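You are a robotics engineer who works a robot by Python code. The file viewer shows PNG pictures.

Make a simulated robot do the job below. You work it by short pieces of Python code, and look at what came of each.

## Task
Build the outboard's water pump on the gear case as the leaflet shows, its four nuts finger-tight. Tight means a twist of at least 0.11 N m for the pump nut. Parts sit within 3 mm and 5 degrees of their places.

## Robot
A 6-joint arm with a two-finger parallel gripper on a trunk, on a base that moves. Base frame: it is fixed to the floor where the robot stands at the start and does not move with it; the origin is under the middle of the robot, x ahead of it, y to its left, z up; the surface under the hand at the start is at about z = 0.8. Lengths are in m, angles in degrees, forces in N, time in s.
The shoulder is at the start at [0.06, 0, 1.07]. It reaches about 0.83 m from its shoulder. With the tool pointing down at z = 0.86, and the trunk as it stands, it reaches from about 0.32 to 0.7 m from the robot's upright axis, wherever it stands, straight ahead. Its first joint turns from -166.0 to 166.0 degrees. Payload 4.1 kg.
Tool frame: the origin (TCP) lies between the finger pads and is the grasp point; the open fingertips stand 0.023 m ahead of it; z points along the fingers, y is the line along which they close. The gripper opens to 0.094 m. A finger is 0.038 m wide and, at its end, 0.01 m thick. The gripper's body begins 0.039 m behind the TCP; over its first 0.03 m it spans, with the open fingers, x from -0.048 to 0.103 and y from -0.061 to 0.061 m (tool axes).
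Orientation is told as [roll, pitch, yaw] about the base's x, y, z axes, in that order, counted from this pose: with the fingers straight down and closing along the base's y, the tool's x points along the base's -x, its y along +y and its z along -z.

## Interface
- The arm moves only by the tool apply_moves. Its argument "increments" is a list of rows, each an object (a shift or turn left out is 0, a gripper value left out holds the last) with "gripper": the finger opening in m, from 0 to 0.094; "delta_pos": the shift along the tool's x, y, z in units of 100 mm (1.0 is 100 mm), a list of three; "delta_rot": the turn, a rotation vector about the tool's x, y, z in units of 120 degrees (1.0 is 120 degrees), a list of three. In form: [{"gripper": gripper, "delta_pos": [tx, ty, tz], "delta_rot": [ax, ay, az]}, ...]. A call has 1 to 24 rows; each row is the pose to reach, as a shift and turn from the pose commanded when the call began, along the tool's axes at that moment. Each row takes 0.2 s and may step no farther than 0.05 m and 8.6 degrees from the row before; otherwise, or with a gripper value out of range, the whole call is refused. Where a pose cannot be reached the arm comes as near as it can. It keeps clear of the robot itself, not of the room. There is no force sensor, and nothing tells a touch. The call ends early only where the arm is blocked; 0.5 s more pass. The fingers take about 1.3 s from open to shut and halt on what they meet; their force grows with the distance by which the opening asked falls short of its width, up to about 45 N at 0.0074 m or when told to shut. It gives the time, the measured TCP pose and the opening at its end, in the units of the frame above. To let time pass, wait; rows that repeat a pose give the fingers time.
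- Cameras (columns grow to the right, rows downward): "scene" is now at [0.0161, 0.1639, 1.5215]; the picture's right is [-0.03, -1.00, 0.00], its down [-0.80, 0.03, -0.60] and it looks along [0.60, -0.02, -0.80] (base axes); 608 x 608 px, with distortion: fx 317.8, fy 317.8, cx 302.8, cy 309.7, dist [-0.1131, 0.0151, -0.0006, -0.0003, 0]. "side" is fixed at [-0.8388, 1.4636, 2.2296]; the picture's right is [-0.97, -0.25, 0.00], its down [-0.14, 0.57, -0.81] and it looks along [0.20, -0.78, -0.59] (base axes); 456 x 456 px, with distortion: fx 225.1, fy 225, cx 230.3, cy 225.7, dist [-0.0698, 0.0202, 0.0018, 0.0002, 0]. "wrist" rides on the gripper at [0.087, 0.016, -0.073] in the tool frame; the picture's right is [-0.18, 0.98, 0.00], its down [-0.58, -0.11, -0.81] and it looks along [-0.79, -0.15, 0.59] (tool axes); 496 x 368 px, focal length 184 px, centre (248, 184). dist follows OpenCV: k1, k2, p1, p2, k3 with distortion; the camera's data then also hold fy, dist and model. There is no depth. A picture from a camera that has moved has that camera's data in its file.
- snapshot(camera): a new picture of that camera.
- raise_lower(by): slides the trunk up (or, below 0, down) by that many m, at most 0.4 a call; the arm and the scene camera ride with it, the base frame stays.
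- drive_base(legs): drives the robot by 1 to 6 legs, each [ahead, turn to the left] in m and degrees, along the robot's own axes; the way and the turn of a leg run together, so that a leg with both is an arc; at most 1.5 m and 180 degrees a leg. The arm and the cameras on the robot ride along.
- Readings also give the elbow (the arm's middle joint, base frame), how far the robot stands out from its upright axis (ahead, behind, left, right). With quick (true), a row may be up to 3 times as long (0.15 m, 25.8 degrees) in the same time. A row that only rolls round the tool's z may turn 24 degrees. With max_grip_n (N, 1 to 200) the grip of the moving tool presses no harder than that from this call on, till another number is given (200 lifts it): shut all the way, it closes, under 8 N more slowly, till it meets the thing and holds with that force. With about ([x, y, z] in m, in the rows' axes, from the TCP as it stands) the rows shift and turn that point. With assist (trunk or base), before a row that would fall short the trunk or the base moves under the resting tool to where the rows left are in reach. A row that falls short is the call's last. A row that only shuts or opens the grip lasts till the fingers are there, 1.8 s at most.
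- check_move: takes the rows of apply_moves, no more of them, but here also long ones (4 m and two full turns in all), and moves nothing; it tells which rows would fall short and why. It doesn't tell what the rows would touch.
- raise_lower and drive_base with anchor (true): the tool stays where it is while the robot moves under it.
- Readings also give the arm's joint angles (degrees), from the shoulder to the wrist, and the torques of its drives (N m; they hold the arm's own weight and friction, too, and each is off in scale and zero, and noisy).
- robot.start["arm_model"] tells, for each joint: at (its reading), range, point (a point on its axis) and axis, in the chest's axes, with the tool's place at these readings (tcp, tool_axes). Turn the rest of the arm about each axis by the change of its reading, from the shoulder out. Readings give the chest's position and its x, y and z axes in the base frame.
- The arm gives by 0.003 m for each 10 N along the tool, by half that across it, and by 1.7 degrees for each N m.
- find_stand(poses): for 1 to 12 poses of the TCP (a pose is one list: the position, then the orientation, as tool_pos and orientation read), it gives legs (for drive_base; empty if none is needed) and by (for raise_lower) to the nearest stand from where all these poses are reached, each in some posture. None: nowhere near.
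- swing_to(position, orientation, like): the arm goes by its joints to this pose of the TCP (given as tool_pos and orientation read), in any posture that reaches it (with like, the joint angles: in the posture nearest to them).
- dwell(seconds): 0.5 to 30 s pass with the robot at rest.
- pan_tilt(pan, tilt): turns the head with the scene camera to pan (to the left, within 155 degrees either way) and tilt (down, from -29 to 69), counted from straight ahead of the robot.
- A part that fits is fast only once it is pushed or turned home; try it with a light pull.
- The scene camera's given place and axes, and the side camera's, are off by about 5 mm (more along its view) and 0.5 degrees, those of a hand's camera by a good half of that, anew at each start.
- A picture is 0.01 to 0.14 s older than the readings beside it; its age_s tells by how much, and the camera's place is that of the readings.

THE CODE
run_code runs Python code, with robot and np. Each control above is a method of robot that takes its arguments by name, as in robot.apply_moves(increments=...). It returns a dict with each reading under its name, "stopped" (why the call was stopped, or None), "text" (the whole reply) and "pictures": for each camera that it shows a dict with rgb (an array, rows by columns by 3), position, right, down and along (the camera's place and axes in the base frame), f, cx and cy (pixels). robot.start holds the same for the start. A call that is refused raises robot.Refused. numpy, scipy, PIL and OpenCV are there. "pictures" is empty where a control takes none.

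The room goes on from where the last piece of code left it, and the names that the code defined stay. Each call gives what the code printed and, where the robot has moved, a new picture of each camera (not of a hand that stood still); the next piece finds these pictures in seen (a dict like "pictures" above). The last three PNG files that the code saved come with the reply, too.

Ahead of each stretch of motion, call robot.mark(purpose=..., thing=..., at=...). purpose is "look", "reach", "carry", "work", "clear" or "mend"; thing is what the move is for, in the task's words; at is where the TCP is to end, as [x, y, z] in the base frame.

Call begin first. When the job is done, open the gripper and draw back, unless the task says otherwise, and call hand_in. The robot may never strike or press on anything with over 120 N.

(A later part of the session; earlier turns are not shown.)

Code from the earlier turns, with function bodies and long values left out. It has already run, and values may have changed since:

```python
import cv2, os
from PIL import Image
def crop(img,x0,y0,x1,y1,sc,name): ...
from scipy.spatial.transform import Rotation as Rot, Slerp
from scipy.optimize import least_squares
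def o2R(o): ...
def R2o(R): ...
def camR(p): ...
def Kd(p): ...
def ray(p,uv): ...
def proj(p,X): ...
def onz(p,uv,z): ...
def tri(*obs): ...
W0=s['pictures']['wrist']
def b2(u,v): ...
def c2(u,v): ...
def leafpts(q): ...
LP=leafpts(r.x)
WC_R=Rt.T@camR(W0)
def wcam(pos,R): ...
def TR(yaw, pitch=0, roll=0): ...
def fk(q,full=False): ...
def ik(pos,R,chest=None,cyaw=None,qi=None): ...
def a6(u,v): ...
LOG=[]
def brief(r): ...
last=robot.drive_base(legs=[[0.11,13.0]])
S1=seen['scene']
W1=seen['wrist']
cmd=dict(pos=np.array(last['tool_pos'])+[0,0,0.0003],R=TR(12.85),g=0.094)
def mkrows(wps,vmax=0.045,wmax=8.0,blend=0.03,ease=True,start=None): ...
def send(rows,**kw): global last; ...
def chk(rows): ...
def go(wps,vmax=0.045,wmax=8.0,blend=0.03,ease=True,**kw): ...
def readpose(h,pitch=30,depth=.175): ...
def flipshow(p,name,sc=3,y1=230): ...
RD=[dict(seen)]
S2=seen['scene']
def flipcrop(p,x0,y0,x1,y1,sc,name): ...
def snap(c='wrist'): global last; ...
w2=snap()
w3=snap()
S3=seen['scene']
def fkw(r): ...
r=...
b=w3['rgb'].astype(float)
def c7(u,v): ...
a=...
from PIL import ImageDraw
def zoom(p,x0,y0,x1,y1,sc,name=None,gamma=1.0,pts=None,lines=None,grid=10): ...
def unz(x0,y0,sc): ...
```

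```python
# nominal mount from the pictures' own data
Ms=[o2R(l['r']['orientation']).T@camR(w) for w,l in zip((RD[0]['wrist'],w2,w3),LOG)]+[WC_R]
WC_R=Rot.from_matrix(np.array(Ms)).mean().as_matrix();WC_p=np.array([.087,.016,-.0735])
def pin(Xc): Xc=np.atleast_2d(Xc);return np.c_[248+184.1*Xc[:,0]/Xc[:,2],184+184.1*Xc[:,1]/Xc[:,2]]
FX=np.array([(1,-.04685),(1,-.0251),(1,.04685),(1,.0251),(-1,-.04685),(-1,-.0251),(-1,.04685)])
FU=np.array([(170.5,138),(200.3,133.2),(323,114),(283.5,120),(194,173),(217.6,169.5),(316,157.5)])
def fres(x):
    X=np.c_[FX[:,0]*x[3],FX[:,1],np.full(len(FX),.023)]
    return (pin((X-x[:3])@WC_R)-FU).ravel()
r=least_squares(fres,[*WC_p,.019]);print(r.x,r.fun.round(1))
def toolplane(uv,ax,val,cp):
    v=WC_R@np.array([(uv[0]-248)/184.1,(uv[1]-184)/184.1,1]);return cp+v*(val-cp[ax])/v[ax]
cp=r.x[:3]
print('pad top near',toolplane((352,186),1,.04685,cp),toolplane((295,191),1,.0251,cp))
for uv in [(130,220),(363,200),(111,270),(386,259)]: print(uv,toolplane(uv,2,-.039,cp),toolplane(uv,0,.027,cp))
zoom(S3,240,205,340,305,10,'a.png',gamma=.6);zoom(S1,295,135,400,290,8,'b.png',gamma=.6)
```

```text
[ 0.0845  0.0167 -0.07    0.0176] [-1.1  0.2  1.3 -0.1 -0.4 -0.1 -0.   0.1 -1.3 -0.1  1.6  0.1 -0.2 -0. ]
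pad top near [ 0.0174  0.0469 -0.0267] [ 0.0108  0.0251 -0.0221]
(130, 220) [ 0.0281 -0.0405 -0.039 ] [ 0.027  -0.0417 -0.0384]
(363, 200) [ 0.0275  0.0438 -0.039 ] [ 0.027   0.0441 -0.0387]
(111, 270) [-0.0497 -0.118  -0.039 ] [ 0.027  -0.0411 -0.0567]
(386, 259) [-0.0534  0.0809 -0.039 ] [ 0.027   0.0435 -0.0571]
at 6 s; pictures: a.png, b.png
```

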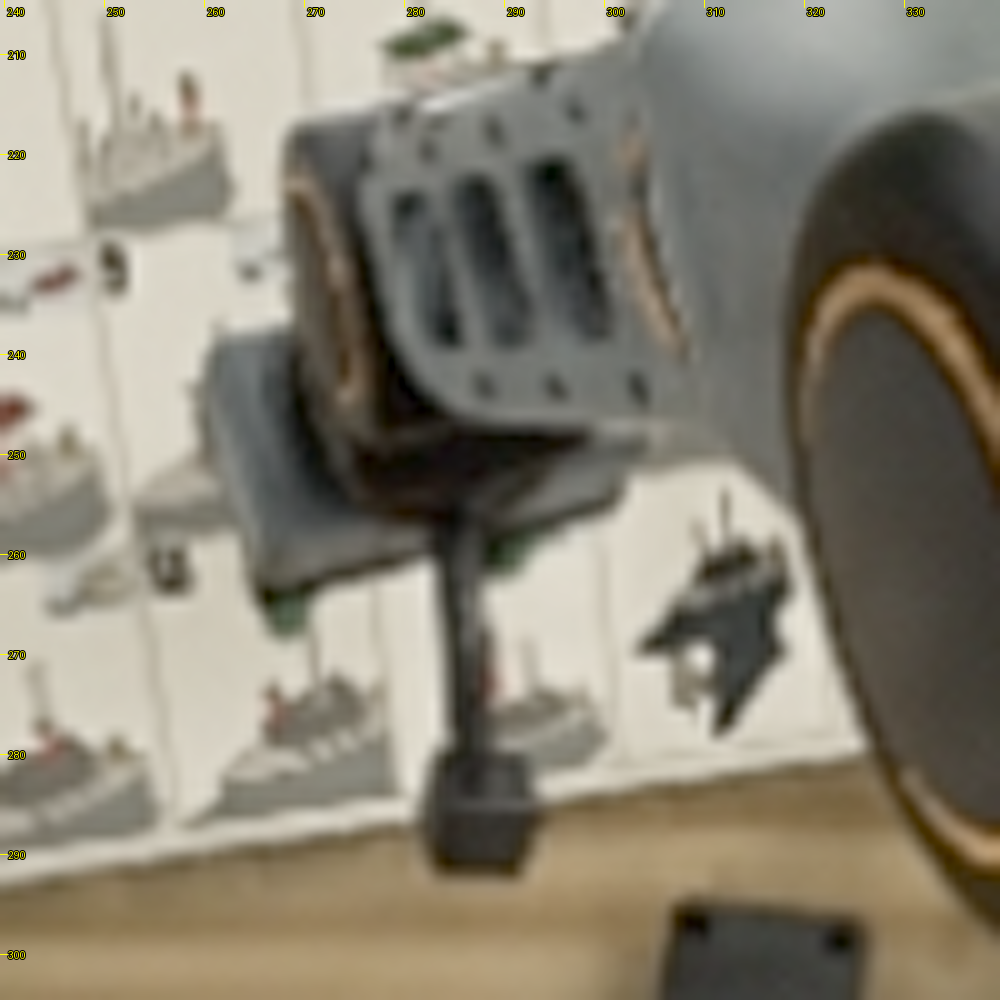

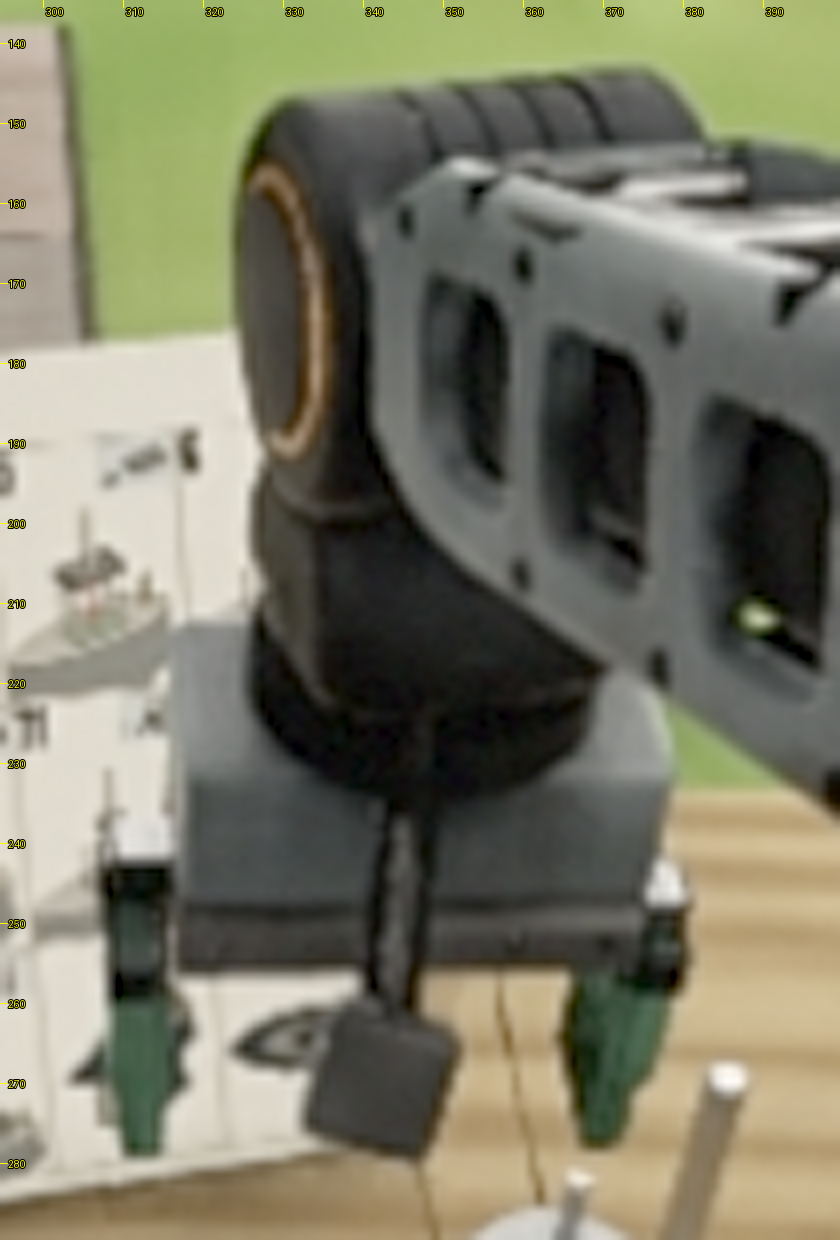

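```python
H=13.0
U=np.array([np.cos(np.radians(H)),np.sin(np.radians(H)),0]);V=np.array([-U[1],U[0],0]);Z=np.array([0,0,1.])
print('shaft top',tri((S1,(385.3,269.3)),(W0,c2(828,606))),'stud',tri((W1,(187,70)),(W0,c2(824,367)),(S1,(368,321))),'rod',tri((W1,(208.5,141.3)),(W0,c2(847,500)),(S1,(366.8,282.3))),tri((W1,(211.5,125)),(W0,c2(843,455))))
print('tube',tri((W1,(69,130.5)),(S2,c7(482,543))))
SH=np.array([.579,.086]);ZD=.853;ZT=1.045
def segpts(a,b,n=25): return np.linspace(a,b,n)
OBS={}
def setobs():
    OBS['shaft']=(segpts([*SH,ZD],[*SH,ZT],60),.0055)
    OBS['leaflet']=(np.array([LP[0]+a*(LP[1]-LP[0])+b*(LP[3]-LP[0]) for a in np.linspace(0,1,22) for b in np.linspace(0,1,16)]),.003)
OBS['tube']=(segpts([.64,-.146,.81],[.64,-.146,.915]),.005);setobs()
def sdbox(P,lo,hi):
    c=(np.array(lo)+hi)/2;h=(np.array(hi)-lo)/2;d=abs(P-c)-h
    return np.linalg.norm(np.maximum(d,0),axis=1)+np.minimum(d.max(1),0)
def sdcap(P,a,b,r):
    a=np.array(a);b=np.array(b);t=np.clip((P-a)@(b-a)/max((b-a)@(b-a),1e-12),0,1);return np.linalg.norm(P-a-t[:,None]*(b-a),axis=1)-r
XB=-.048
def clear(p,R,g,q,obs=None,fingers=True):
    C=np.array(last['chest axes']).T;_,_,J=fk(q,True);J=np.array(last['chest position'])+J@C.T
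    out={}
    for k,(P,r) in (obs or OBS).items():
        T=(P-p)@R
        d={'rail':sdbox(T,(-.028,-.046,-.058),(.028,.046,-.039)),'body':sdbox(T,(XB,-.048,-.095),(.031,.048,-.039)),
           'cam':sdcap(T,(.092,.017,-.078),(.092,.017,-.078),.022),'strut':sdcap(T,(.092,.017,-.078),(.03,0,-.11),.007),
           'neck':sdcap(T,(0,0,-.125),(0,0,-.177),.04),'wrist':sdcap(P,J[5],J[5],.056),'fore':sdcap(P,J[4],J[5],.046),'elbow':sdcap(P,J[3],J[4],.06),'upper':sdcap(P,J[1],J[3],.06)}
        if fingers:
            Ta=T.copy();Ta[:,1]=abs(Ta[:,1])
            d['finger']=np.minimum(sdbox(Ta,(-.019,g/2,.005),(.019,g/2+.010,.023)),sdbox(Ta,(-.02,g/2,-.039),(.02,g/2+.015,.005)))
        kk=min(d,key=lambda a:d[a].min());out[k]=(round(float(d[kk].min()-r),4),kk)
    return out
def chk(rows,obs=None,fingers=True):
    q=np.array(last['joint angles']);worst=0;Q=[];best={}
    for i,(p,R,g) in enumerate(rows):
        q,e=ik(p,R,qi=q);worst=max(worst,e);Q.append(q)
        for k,v in clear(p,R,g,q,obs,fingers).items():
            if k not in best or v[0]<best[k][0]: best[k]=v+(i,)
    Q=np.array(Q);print('rows',len(rows),'ik',worst,'q end',Q[-1],'max step',abs(np.diff(np.r_[[last['joint angles']],Q],axis=0)).max().round(1),'clear',{k:v for k,v in best.items() if v[0]<.05})
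    return worst<1 and all(v[0]>0.0005 for v in best.values())
A1=(np.array([.645,.225,.975]),TR(-67,-10),.05)
A2=(np.array([.70,.105,.975]),TR(-77,-15),.05)
A3=(np.array([.755,-.06,.89]),TR(-77,-5),.05)
chk(mkrows([A1,A2,A3]))
ROD=np.array([.672,.108])
for A in (A1,A2,A3): print(proj(wcam(A[0],A[1]),[[*SH,ZD],[*SH,ZT],[*ROD,ZD],[*ROD,.91],[.756,-.078,.81]]).round(0).tolist())
```

```text
shaft top (array([0.5567, 0.0917, 1.066 ]), array([0.0055, 0.0055])) stud (array([0.5265, 0.1008, 0.9289]), array([0.0038, 0.0044, 0.0078])) rod (array([0.6517, 0.1108, 0.9221]), array([0.0041, 0.0041, 0.0081])) (array([0.6499, 0.1089, 0.8792]), array([0.0001, 0.0001]))
tube (array([ 0.6388, -0.1434,  0.9171]), array([0.0037, 0.0037]))
rows 22 ik 0 q end [22.3 59.7  0.  58.9  5.2 63.4 65.1] max step 8.5 clear {}
[[190.0, 180.0], [130.0, 339.0], [251.0, 181.0], [250.0, 210.0], [267.0, 228.0]]
[[152.0, 120.0], [-65.0, 294.0], [229.0, 106.0], [221.0, 125.0], [276.0, 202.0]]
[[-972.0, -812.0], [562.0, 172.0], [-1018.0, -2326.0], [773.0, 915.0], [250.0, 128.0]]
at 6 s; pictures: none, as the robot has not moved
```

```python
zoom(W1,140,35,240,150,9,'a.png');zoom(W0,235,85,305,210,9,'b.png')
```

```text
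at 6 s; pictures: a.png, b.png
```

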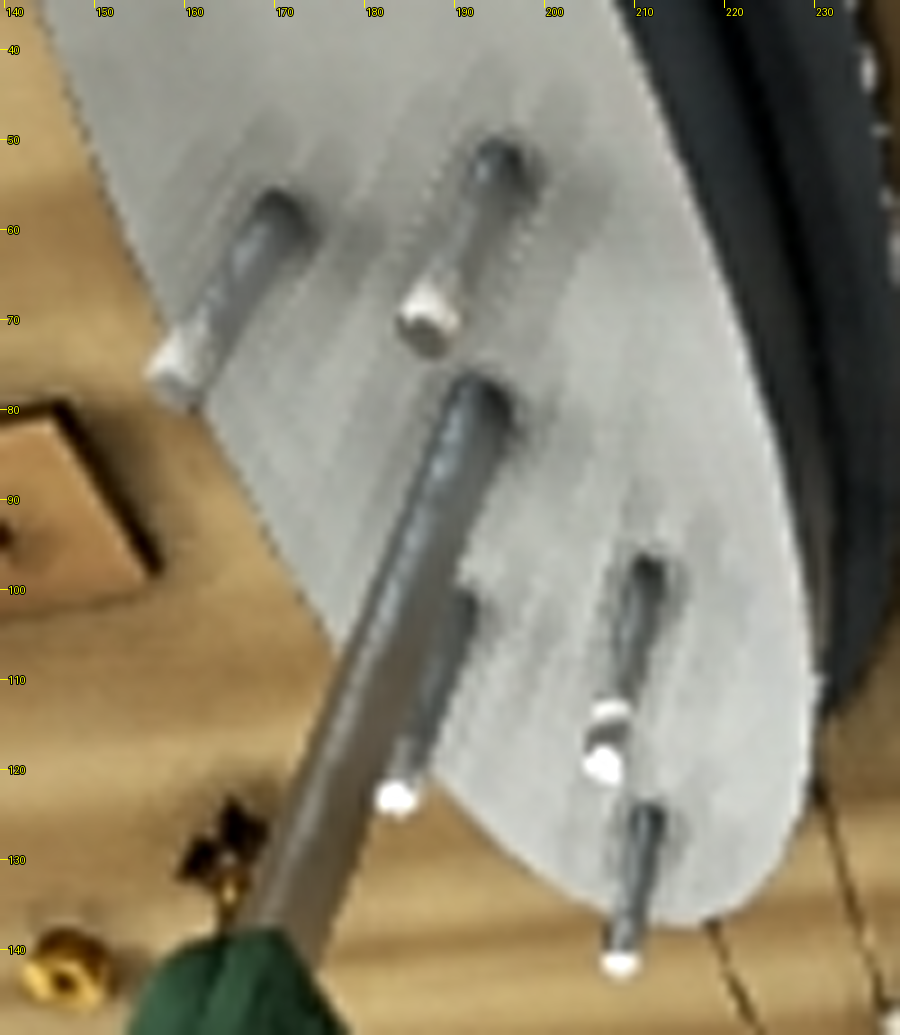

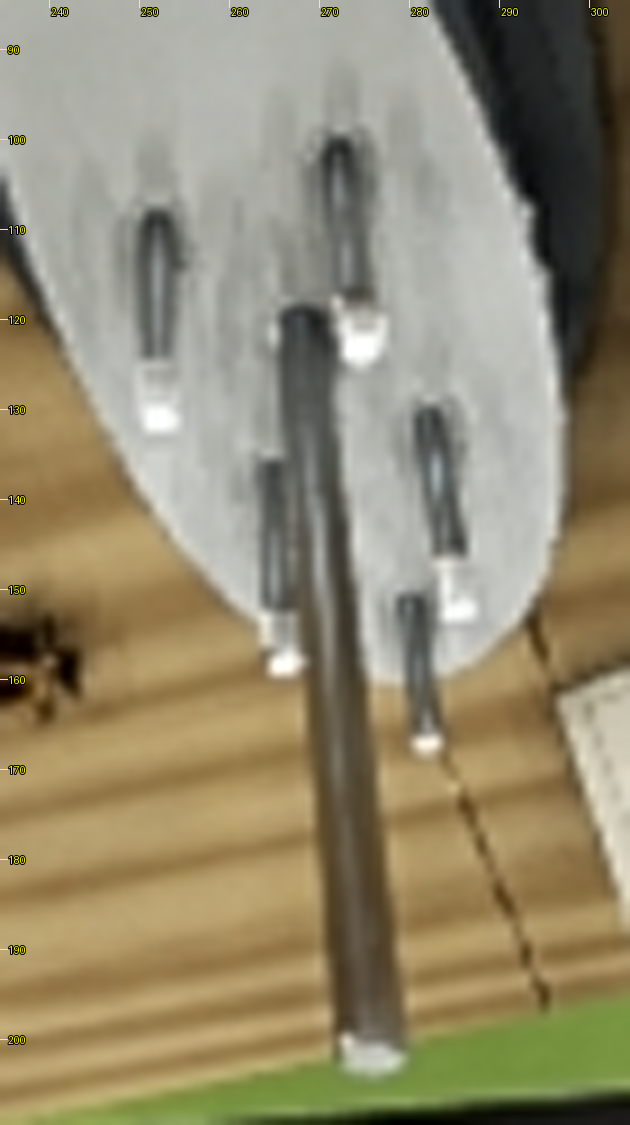

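```python
G01=dict(NLb=((272.1,101.3),(195.2,52.3)),NLt=((274.6,123.2),(187,71.8)),NRb=((252,109.3),(170.8,57.8)),NRt=((252,131),(158.8,77)),FLb=((282.2,131),(211.6,97.8)),FLt=((285.5,152),(206.5,119.6)),FRb=((264.6,136.8),(191,101.8)),FRt=((266,158.2),(183.6,123.2)),RODb=((280.3,151.5),(211.5,125)),RODt=((282,167.1),(208.4,141.5)),SHb=((268.6,120.7),(193.3,79.3)))
for k,(a,b) in G01.items(): print(k,*tri((W0,a),(W1,b)))
X,_=tri((W0,G01['SHb'][0]),(W1,G01['SHb'][1]));o,v=ray(W0,(275.8,202));t=((X-o)[:2]@v[:2])/(v[:2]@v[:2]);print(o+t*v)
```

```text
NLb [0.5253 0.0991 0.8741] [0.0001 0.0001]
NLt [0.5267 0.0985 0.9373] [0.0005 0.0005]
NRb [0.5341 0.0602 0.8741] [0.0003 0.0003]
NRt [0.5344 0.0596 0.938 ] [0.0007 0.0007]
FLb [0.5953 0.1151 0.8746] [0.0003 0.0003]
FLt [0.5968 0.1143 0.9372] [0.0004 0.0004]
FRb [0.6042 0.0763 0.8744] [0.0001 0.0001]
FRt [0.6044 0.0758 0.9389] [0.0002 0.0002]
RODb [0.6515 0.1083 0.8776] [0.0005 0.0005]
RODt [0.6556 0.1072 0.9231] [0.0003 0.0003]
SHb [0.5634 0.089  0.8765] [0.0002 0.0002]
[0.5634 0.0867 1.0652]
at 6 s; pictures: none, as the robot has not moved
```

```python
SH=np.array([.565,.0877]);ZD=.874;ZT=1.066;ROD=np.array([.653,.108]);setobs()
def GC(a,b,z): return np.array([*SH,0])+a*U+b*V+z*Z
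OBS['studs']=(np.vstack([segpts(GC(a,b,ZD),GC(a,b,.938),12) for a in(-.036,.036) for b in(-.02,.02)]),.0035)
OBS['rod']=(segpts([*ROD,ZD],[*ROD,.924],10),.0035)
A1=(np.array([.60,.20,.99]),TR(-72,0),.06)
A2=(np.array([.675,.09,1.0]),TR(-100,-10),.06)
A3=(np.array([.752,-.07,.875]),TR(-77,0),.05)
chk(mkrows([A1,A2,A3]))
for A in (A1,A2,A3): print(proj(wcam(A[0],A[1]),[[*SH,ZD],[*SH,ZT],[*ROD,ZD],[*ROD,.924],[.756,-.078,.81]]).round(0).tolist())
VW={}
def keep(name):
    p=snap();p['cmd']=dict(cmd);p['r']={a:b for a,b in last.items() if a!='pictures'};VW[name]=p;return p
robot.mark(purpose='reach',thing='brass bush',at=[.756,-.078,.826])
go([A1]);keep('A1')
zoom(VW['A1'],130,60,370,215,6,'a.png')
```

```text
rows 23 ik 0 q end [22.  59.5  0.  62.   0.  58.5 67.9] max step 11.0 clear {'shaft': (0.0217, 'body', 14), 'studs': (0.0301, 'finger', 15), 'rod': (0.0407, 'finger', 18)}
[[215.0, 158.0], [190.0, 323.0], [277.0, 154.0], [280.0, 182.0], [296.0, 193.0]]
[[172.0, 131.0], [52.0, 308.0], [227.0, 90.0], [221.0, 109.0], [325.0, 161.0]]
[[2089.0, 1264.0], [500.0, 115.0], [783.0, 860.0], [523.0, 411.0], [253.0, 121.0]]
rows 15 ik 0 q end [-9.2 26.7  0.  98.7  0.  54.7 94. ] max step 10.6 clear {'shaft': (0.0465, 'body', 14)}
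t 9.7 cmd [0.6  0.2  0.99] err mm [-1.6 -0.2  0.1] deg [-0.   0.1 -0.3] w 0.0651 chest z 1.0695 stopped None
at 10 s; pictures: scene, wrist, side, a.png
```

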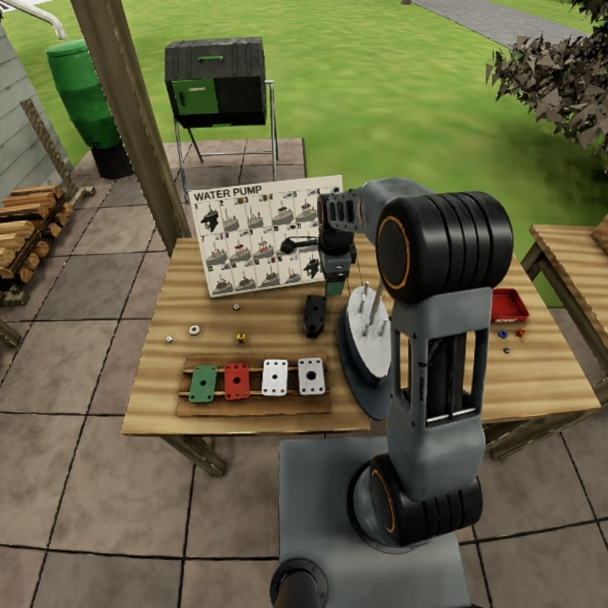

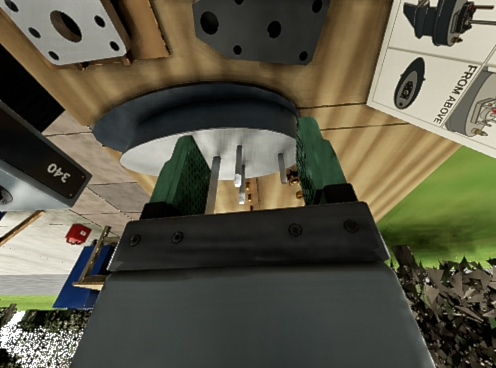

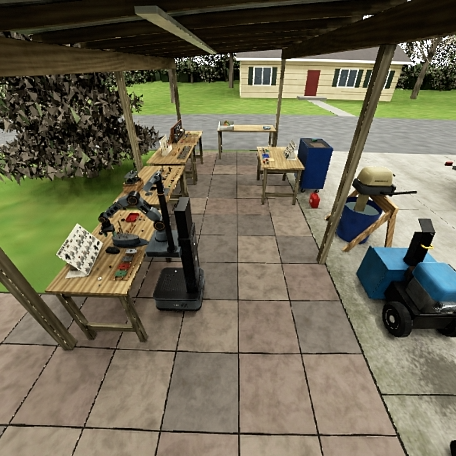

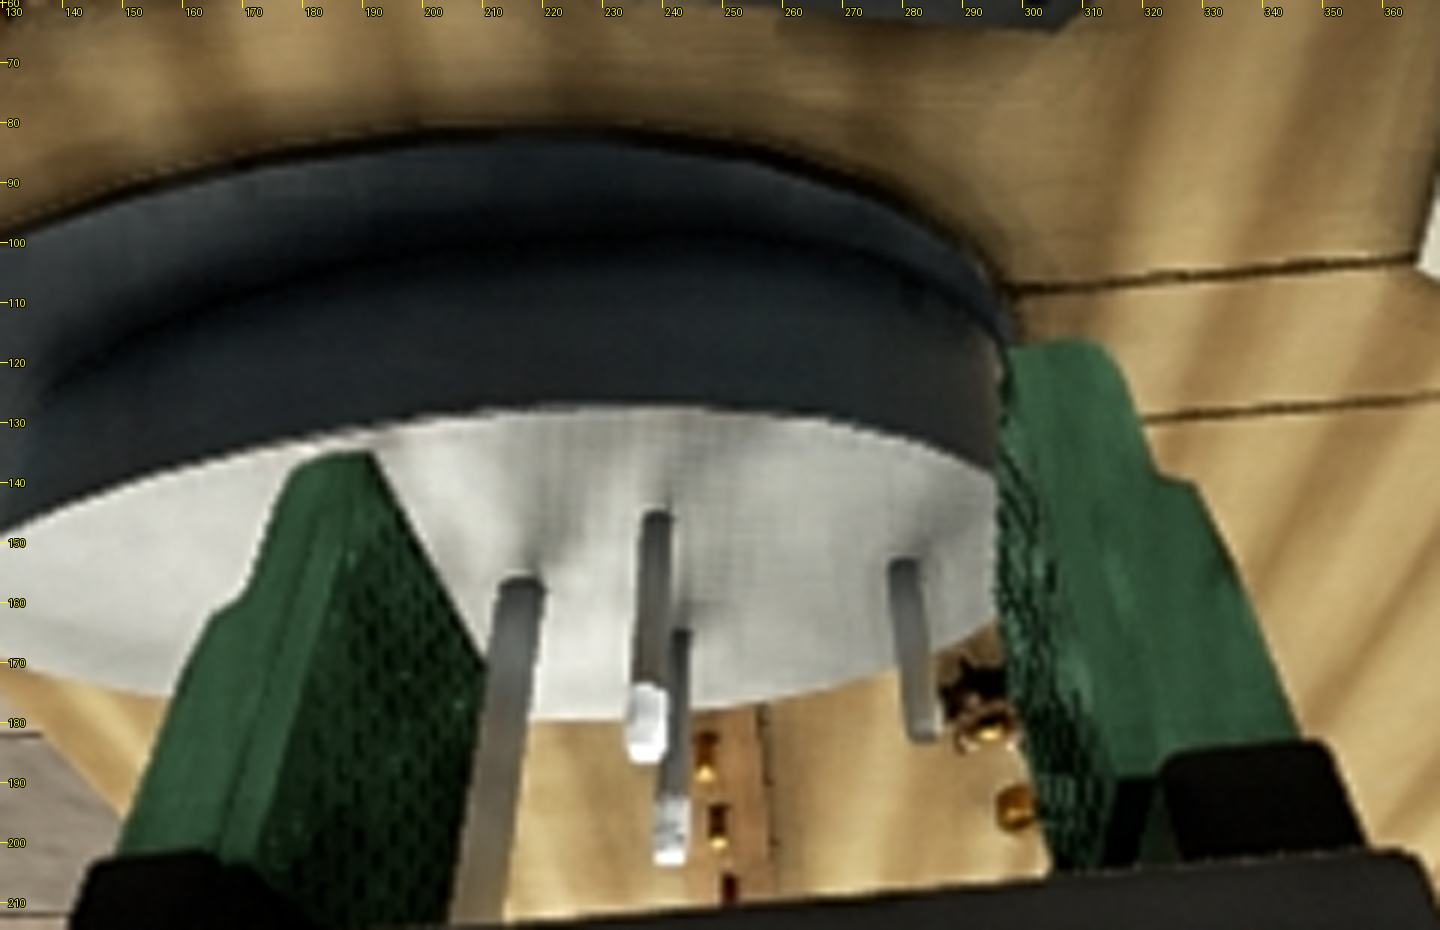

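```python
VW['A1s']=seen['scene']
_mk=mkrows
def mkrows(wps,vmax=0.045,wmax=8.0,blend=0.03,ease=True,start=None):
    st=start or cmd
    rows=_mk([(w[0],w[1],i+1.0) for i,w in enumerate(wps)],vmax,wmax,blend,ease,dict(st,g=0.0))
    G=[];g=st['g']
    for w in wps:
        g=g if len(w)<3 or w[2] is None else w[2];G.append(g)
    return [(p,R,G[min(int(np.ceil(t-1e-9))-1,len(G)-1)]) for p,R,t in rows]
A2=(np.array([.685,.10,1.0]),TR(-100,-10),.06)
go([(np.array([.68,.17,.995]),TR(-88,-5),.06),A2]);keep('A2')
zoom(VW['A1s'],270,185,370,305,9,'a.png',gamma=.6,pts=proj(VW['A1s'],[A1[0]+A1[1]@np.array(v) for v in [(0,-.03,.023),(.027,-.045,-.039),(-.027,-.045,-.039),(-.048,-.045,-.069),(.087,.016,-.073)]]))
zoom(VW['A2'],130,50,370,215,6,'b.png')
```

```text
rows 5 ik 0 q end [ 7.7 34.   0.  85.4 11.3 58.5 99.3] max step 7.5 clear {'shaft': (0.0439, 'body', 0), 'rod': (0.0455, 'finger', 3)}
t 11.2 cmd [0.685 0.1   1.   ] err mm [ 0.5 -2.9  0.9] deg [-0.2  0.   0. ] w 0.0602 chest z 1.0695 stopped None
at 11 s; pictures: scene, wrist, side, a.png, b.png
```

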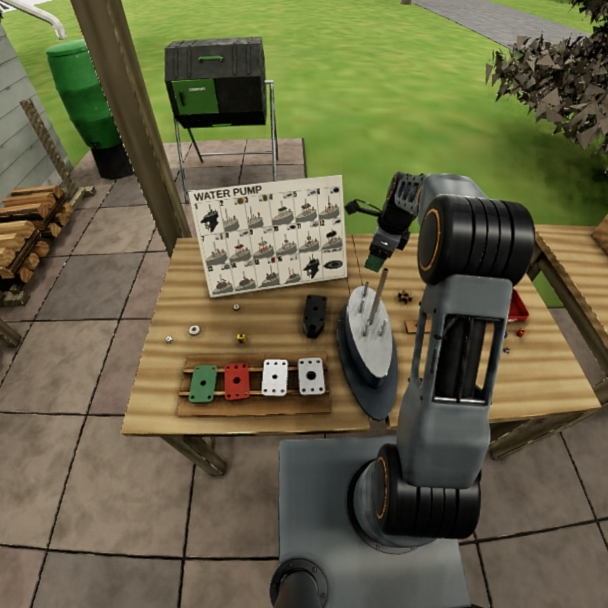

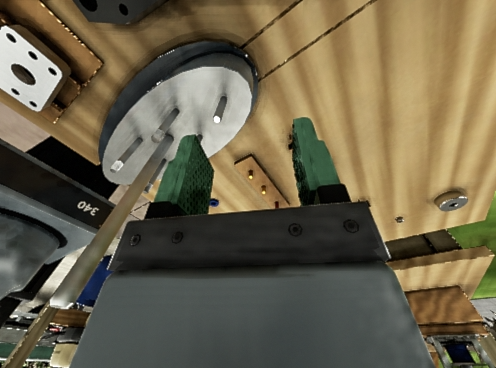

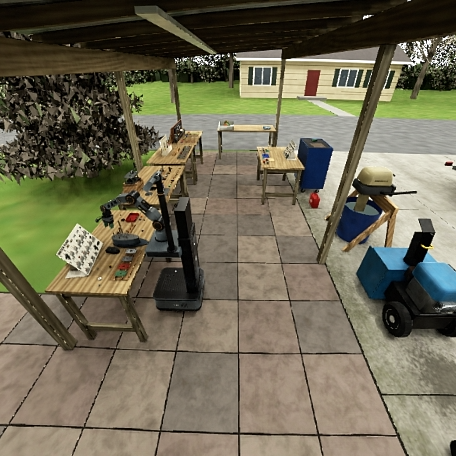

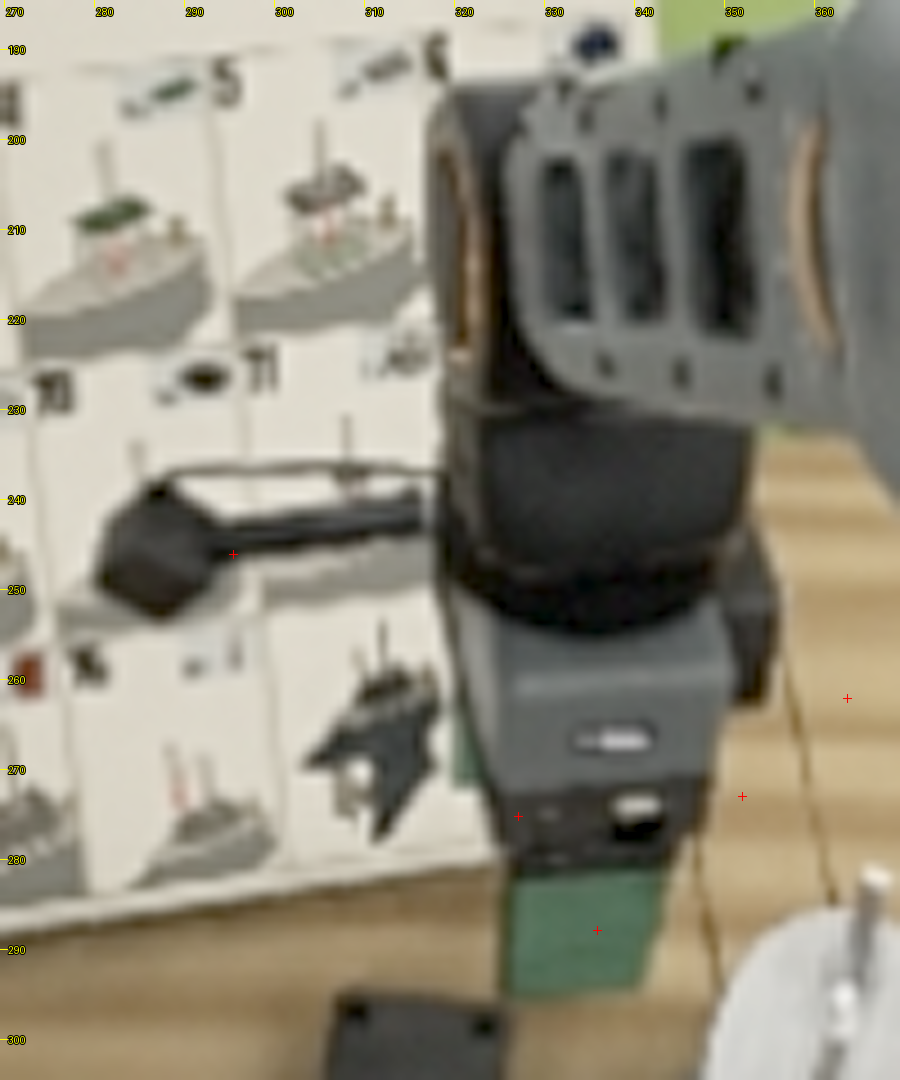

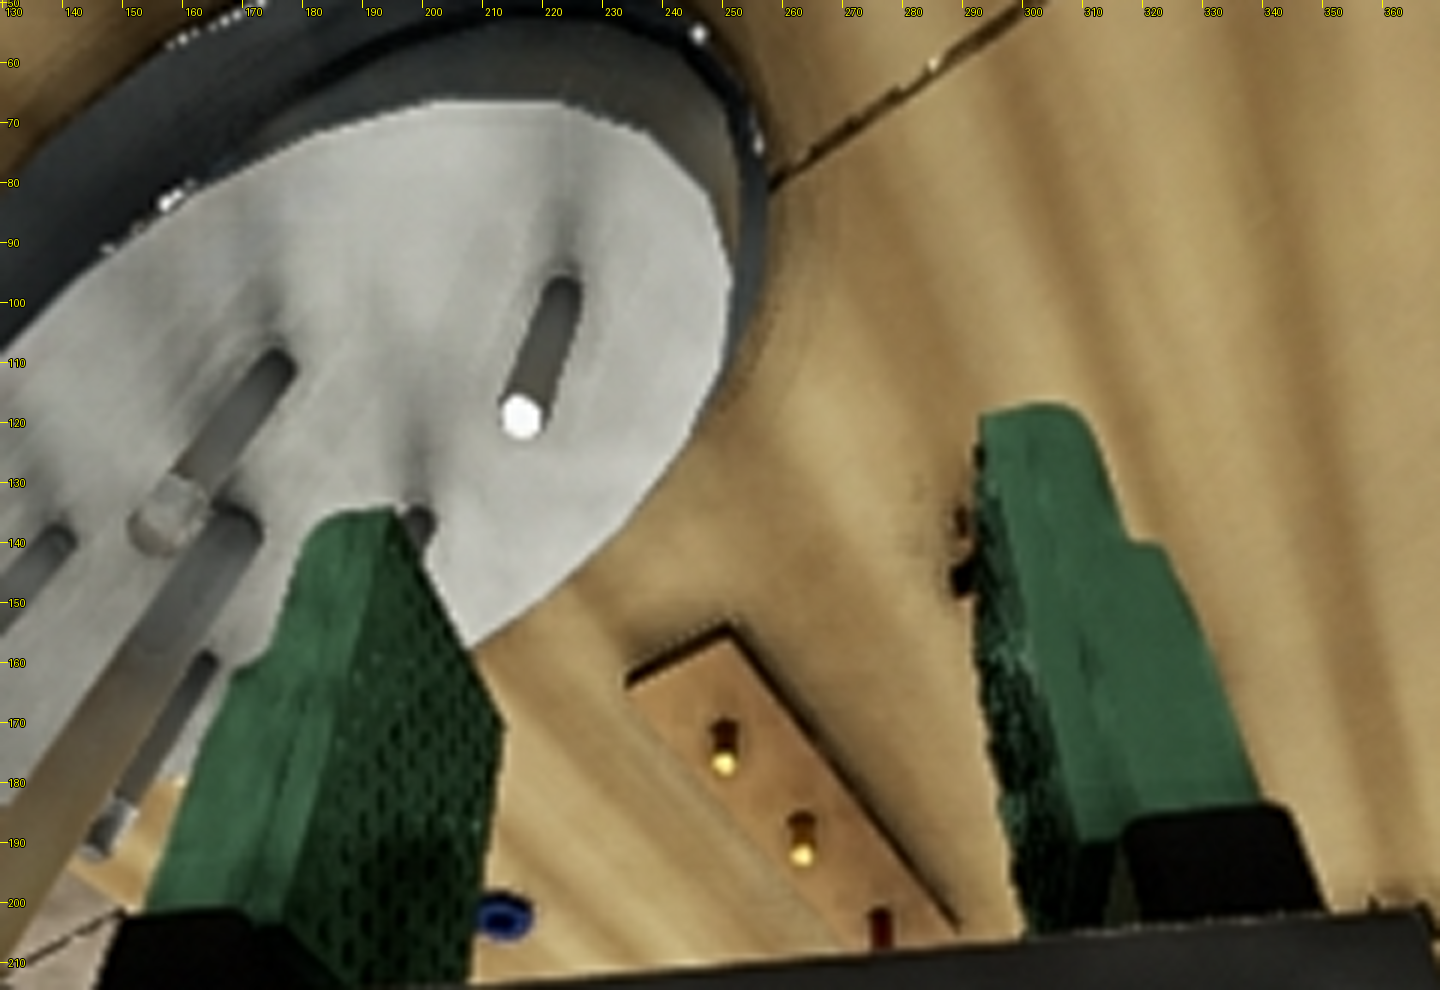

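```python
VW['A2s']=seen['scene']
A3=(np.array([.757,-.075,.865]),TR(-77,0),.045)
go([(np.array([.745,-.03,.97]),TR(-85,-3),.045),A3]);keep('A3')
def camtcp(w):
    R=camR(w)@WC_R.T;return np.array(w['position'])-R@WC_p,R
for w,l in zip((RD[0]['wrist'],w2,w3,VW['A1'],VW['A2'],VW['A3']),LOG):
    p,R=camtcp(w);c=l['cmd'];pf,Rf=fkw(l['r'])
    print('cam-cmd',((p-c['pos'])*1000).round(1),Rot.from_matrix(R@c['R'].T).as_rotvec(degrees=True).round(2),'meas-cmd',(l['e']*1000).round(1),l['er'].round(2),'fk-cmd',((pf-c['pos'])*1000).round(1))
zoom(VW['A3'],170,60,330,200,8,'a.png',pts=proj(VW['A3'],[.756,-.078,.812]))
```

```text
rows 7 ik 0 q end [22.3 61.8  0.  59.3  0.  58.9 67.5] max step 6.5 clear {'rod': (0.049, 'finger', 0)}
t 13.1 cmd [ 0.757 -0.075  0.865] err mm [-1.6 -3.   0.7] deg [-0.2  0.2 -0.1] w 0.0451 chest z 1.0696 stopped None
cam-cmd [-6.1 -2.3  0.8] [-0.19  0.17  0.01] meas-cmd [-4.8  0.1  0.4] [-0.18  0.12  0.05] fk-cmd [-5.  -1.2  0.9]
cam-cmd [-4.   0.5 -0.9] [-0.1  -0.05 -0.  ] meas-cmd [-4.6  0.9 -1.9] [-0.13  0.04  0.05] fk-cmd [-3.6  0.4 -0.6]
cam-cmd [-3.5  1.3 -0.5] [-0.14  0.03  0.03] meas-cmd [-3.4  0.3 -0.1] [-0.07 -0.05 -0.05] fk-cmd [-2.7 -0.7 -0.9]
cam-cmd [-0.4 -0.5  0.5] [ 0.19  0.28 -0.14] meas-cmd [-1.6 -0.2  0.1] [-0.03  0.1  -0.3 ] fk-cmd [-2.  -1.7 -0. ]
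cam-cmd [ 1.3 -2.6  2. ] [-0.13 -0.01 -0.01] meas-cmd [ 0.5 -2.9  0.9] [-0.2   0.03  0.  ] fk-cmd [ 0.4 -3.8  0.4]
cam-cmd [-2.  -2.7  1.4] [-0.2   0.28 -0.04] meas-cmd [-1.6 -3.   0.7] [-0.24  0.15 -0.1 ] fk-cmd [-2.1 -4.4  0.8]
at 13 s; pictures: scene, wrist, side, a.png
```

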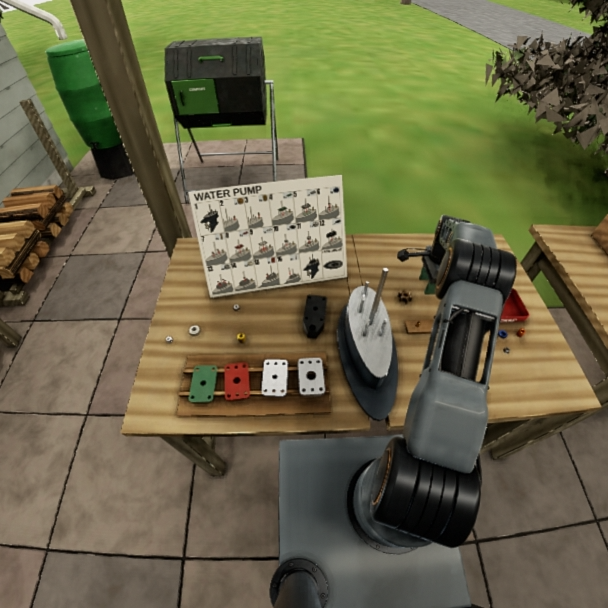

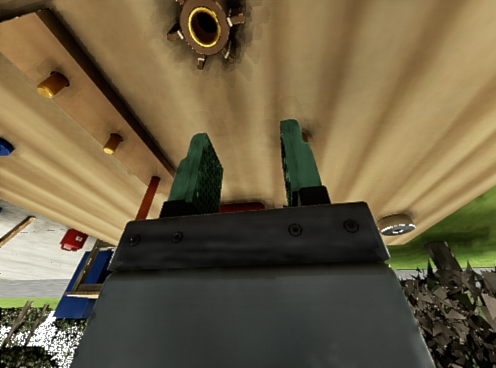

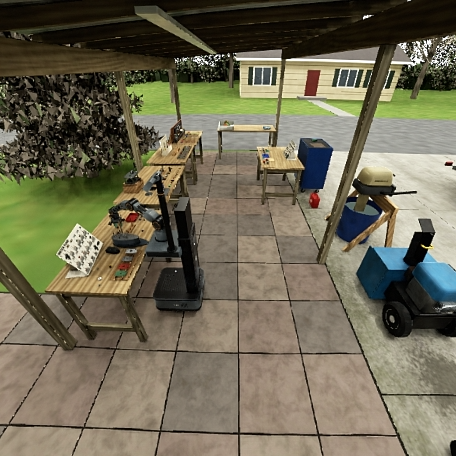

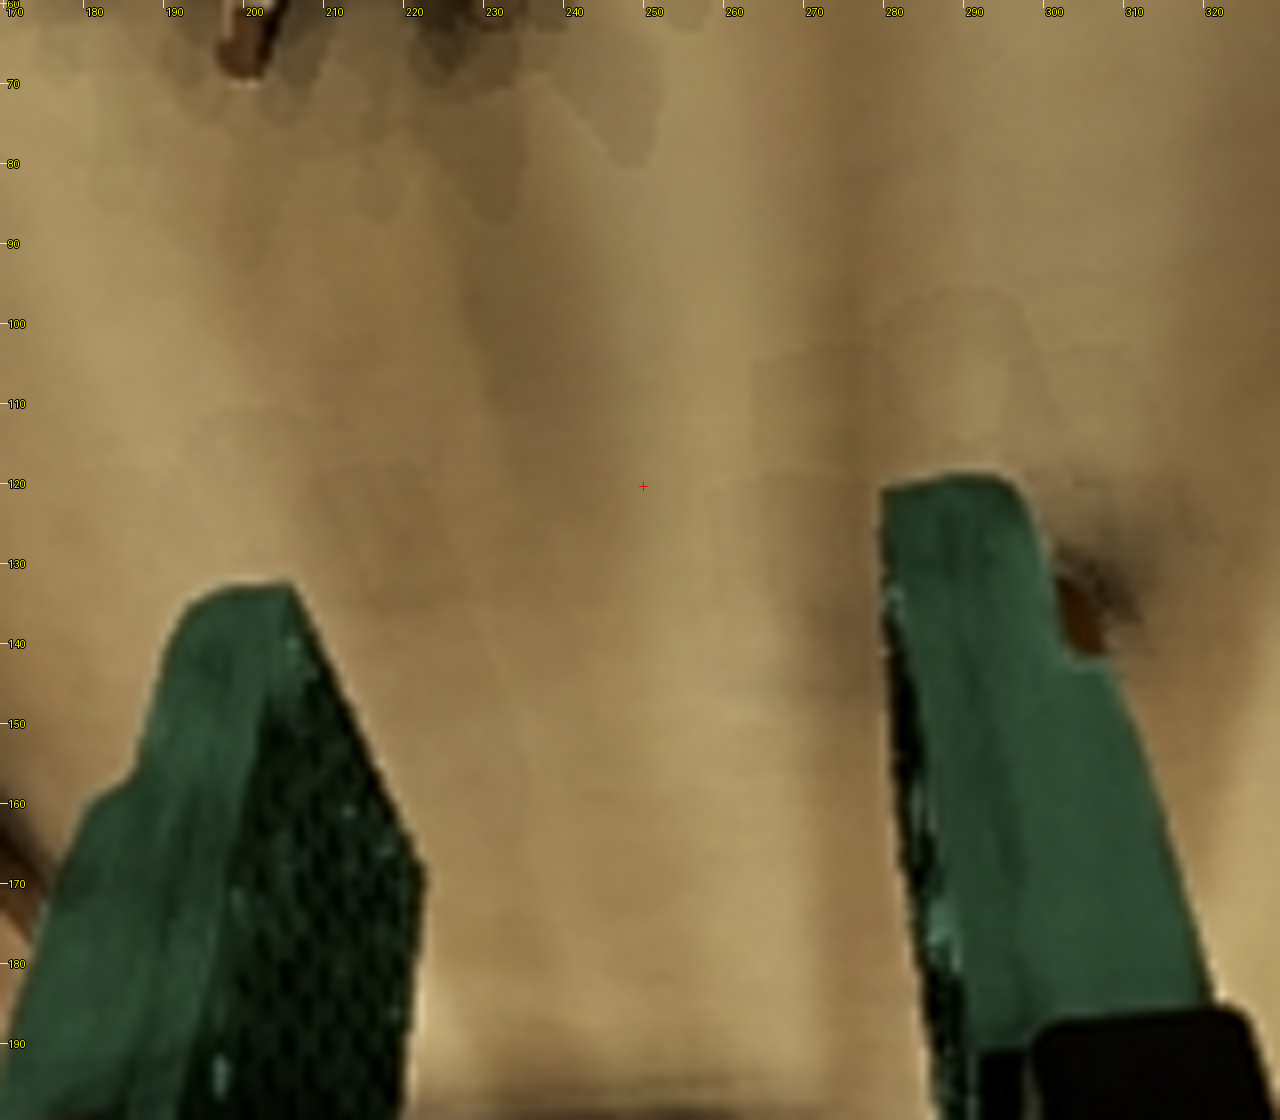

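```python
print('bush',tri((VW['A1'],(299,193)),(W1,(147,143.5)),(W0,c2(656,511))))
print('dowel1',tri((VW['A1'],(247.3,188)),(VW['A2'],(250.3,176.7)),(W1,(136.3,96.3)),(VW['A3'],(45,90))))
print('holder corner',tri((VW['A2'],(234,164)),(W1,(146,81))))
zoom(VW['A2'],0,0,200,200,6,'a.png');zoom(VW['A1'],0,0,400,80,4,'b.png');zoom(VW['A3'],0,0,260,230,5,'c.png')
```

```text
bush (array([ 0.7709, -0.0916,  0.8022]), array([0.0039, 0.0025, 0.0015]))
dowel1 (array([ 0.6277, -0.052 ,  0.8242]), array([0.0014, 0.0018, 0.0025, 0.0016]))
holder corner (array([ 0.6032, -0.0278,  0.8047]), array([0.0007, 0.0007]))
at 13 s; pictures: a.png, b.png, c.png
```

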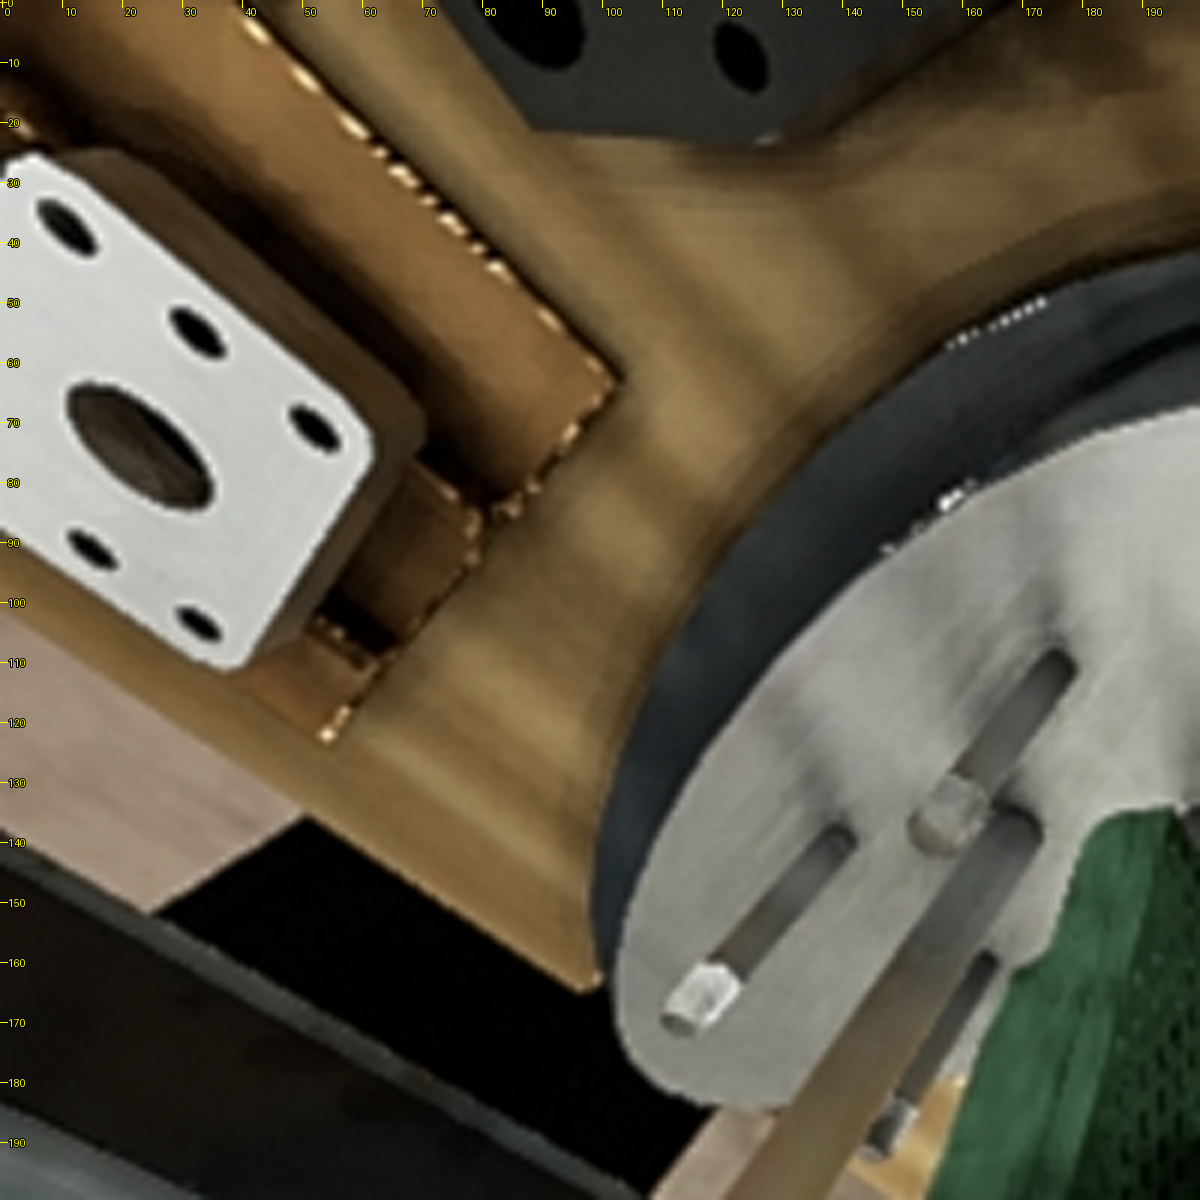

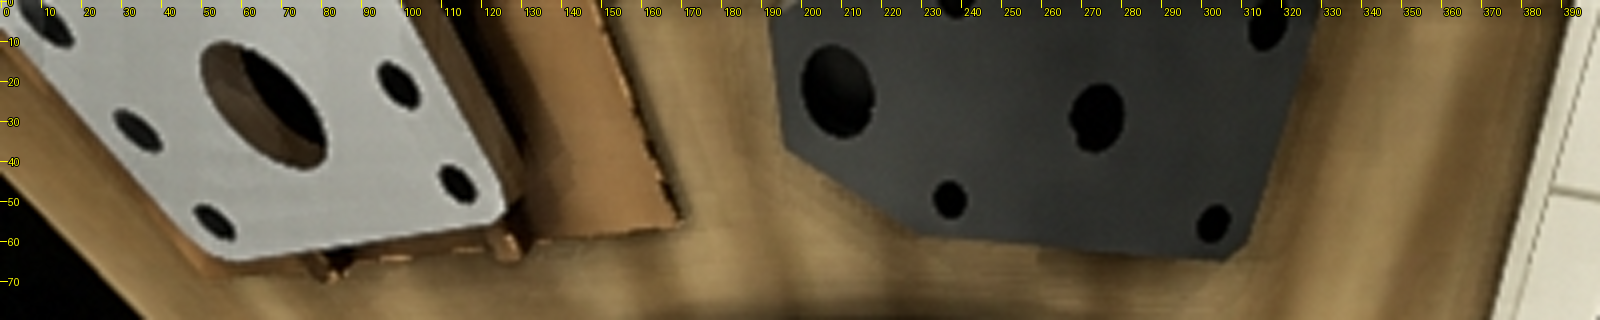

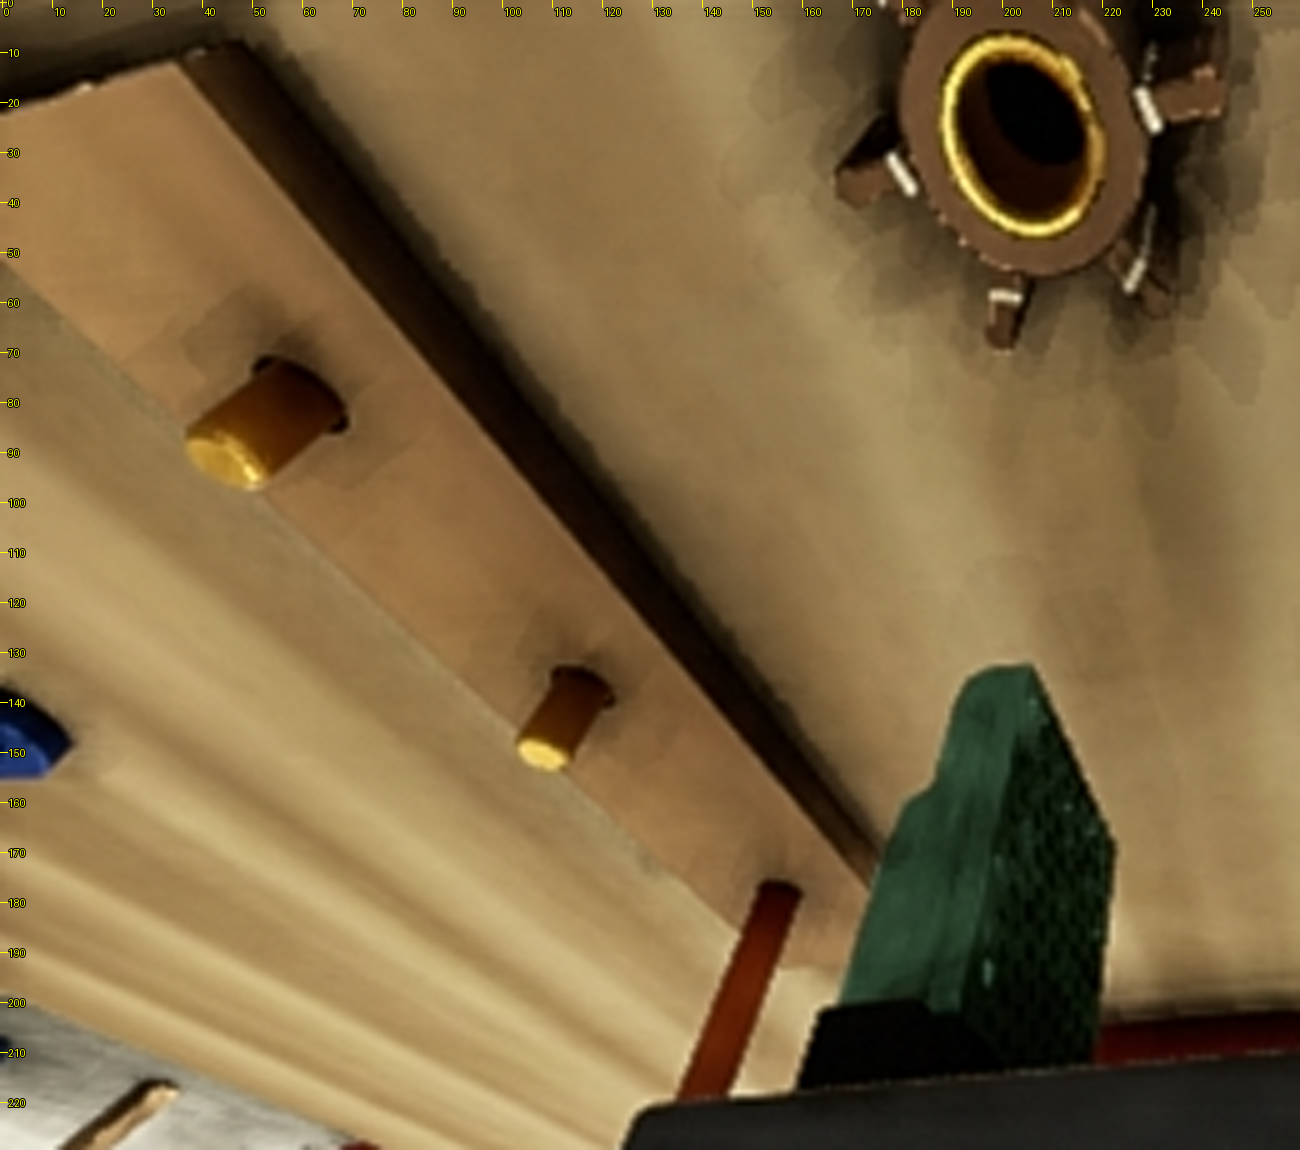

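```python
zoom(W1,0,0,165,205,6,'a.png');zoom(W1,240,0,496,150,6,'b.png');zoom(W0,290,0,496,130,7,'c.png')
```

```text
at 13 s; pictures: a.png, b.png, c.png
```

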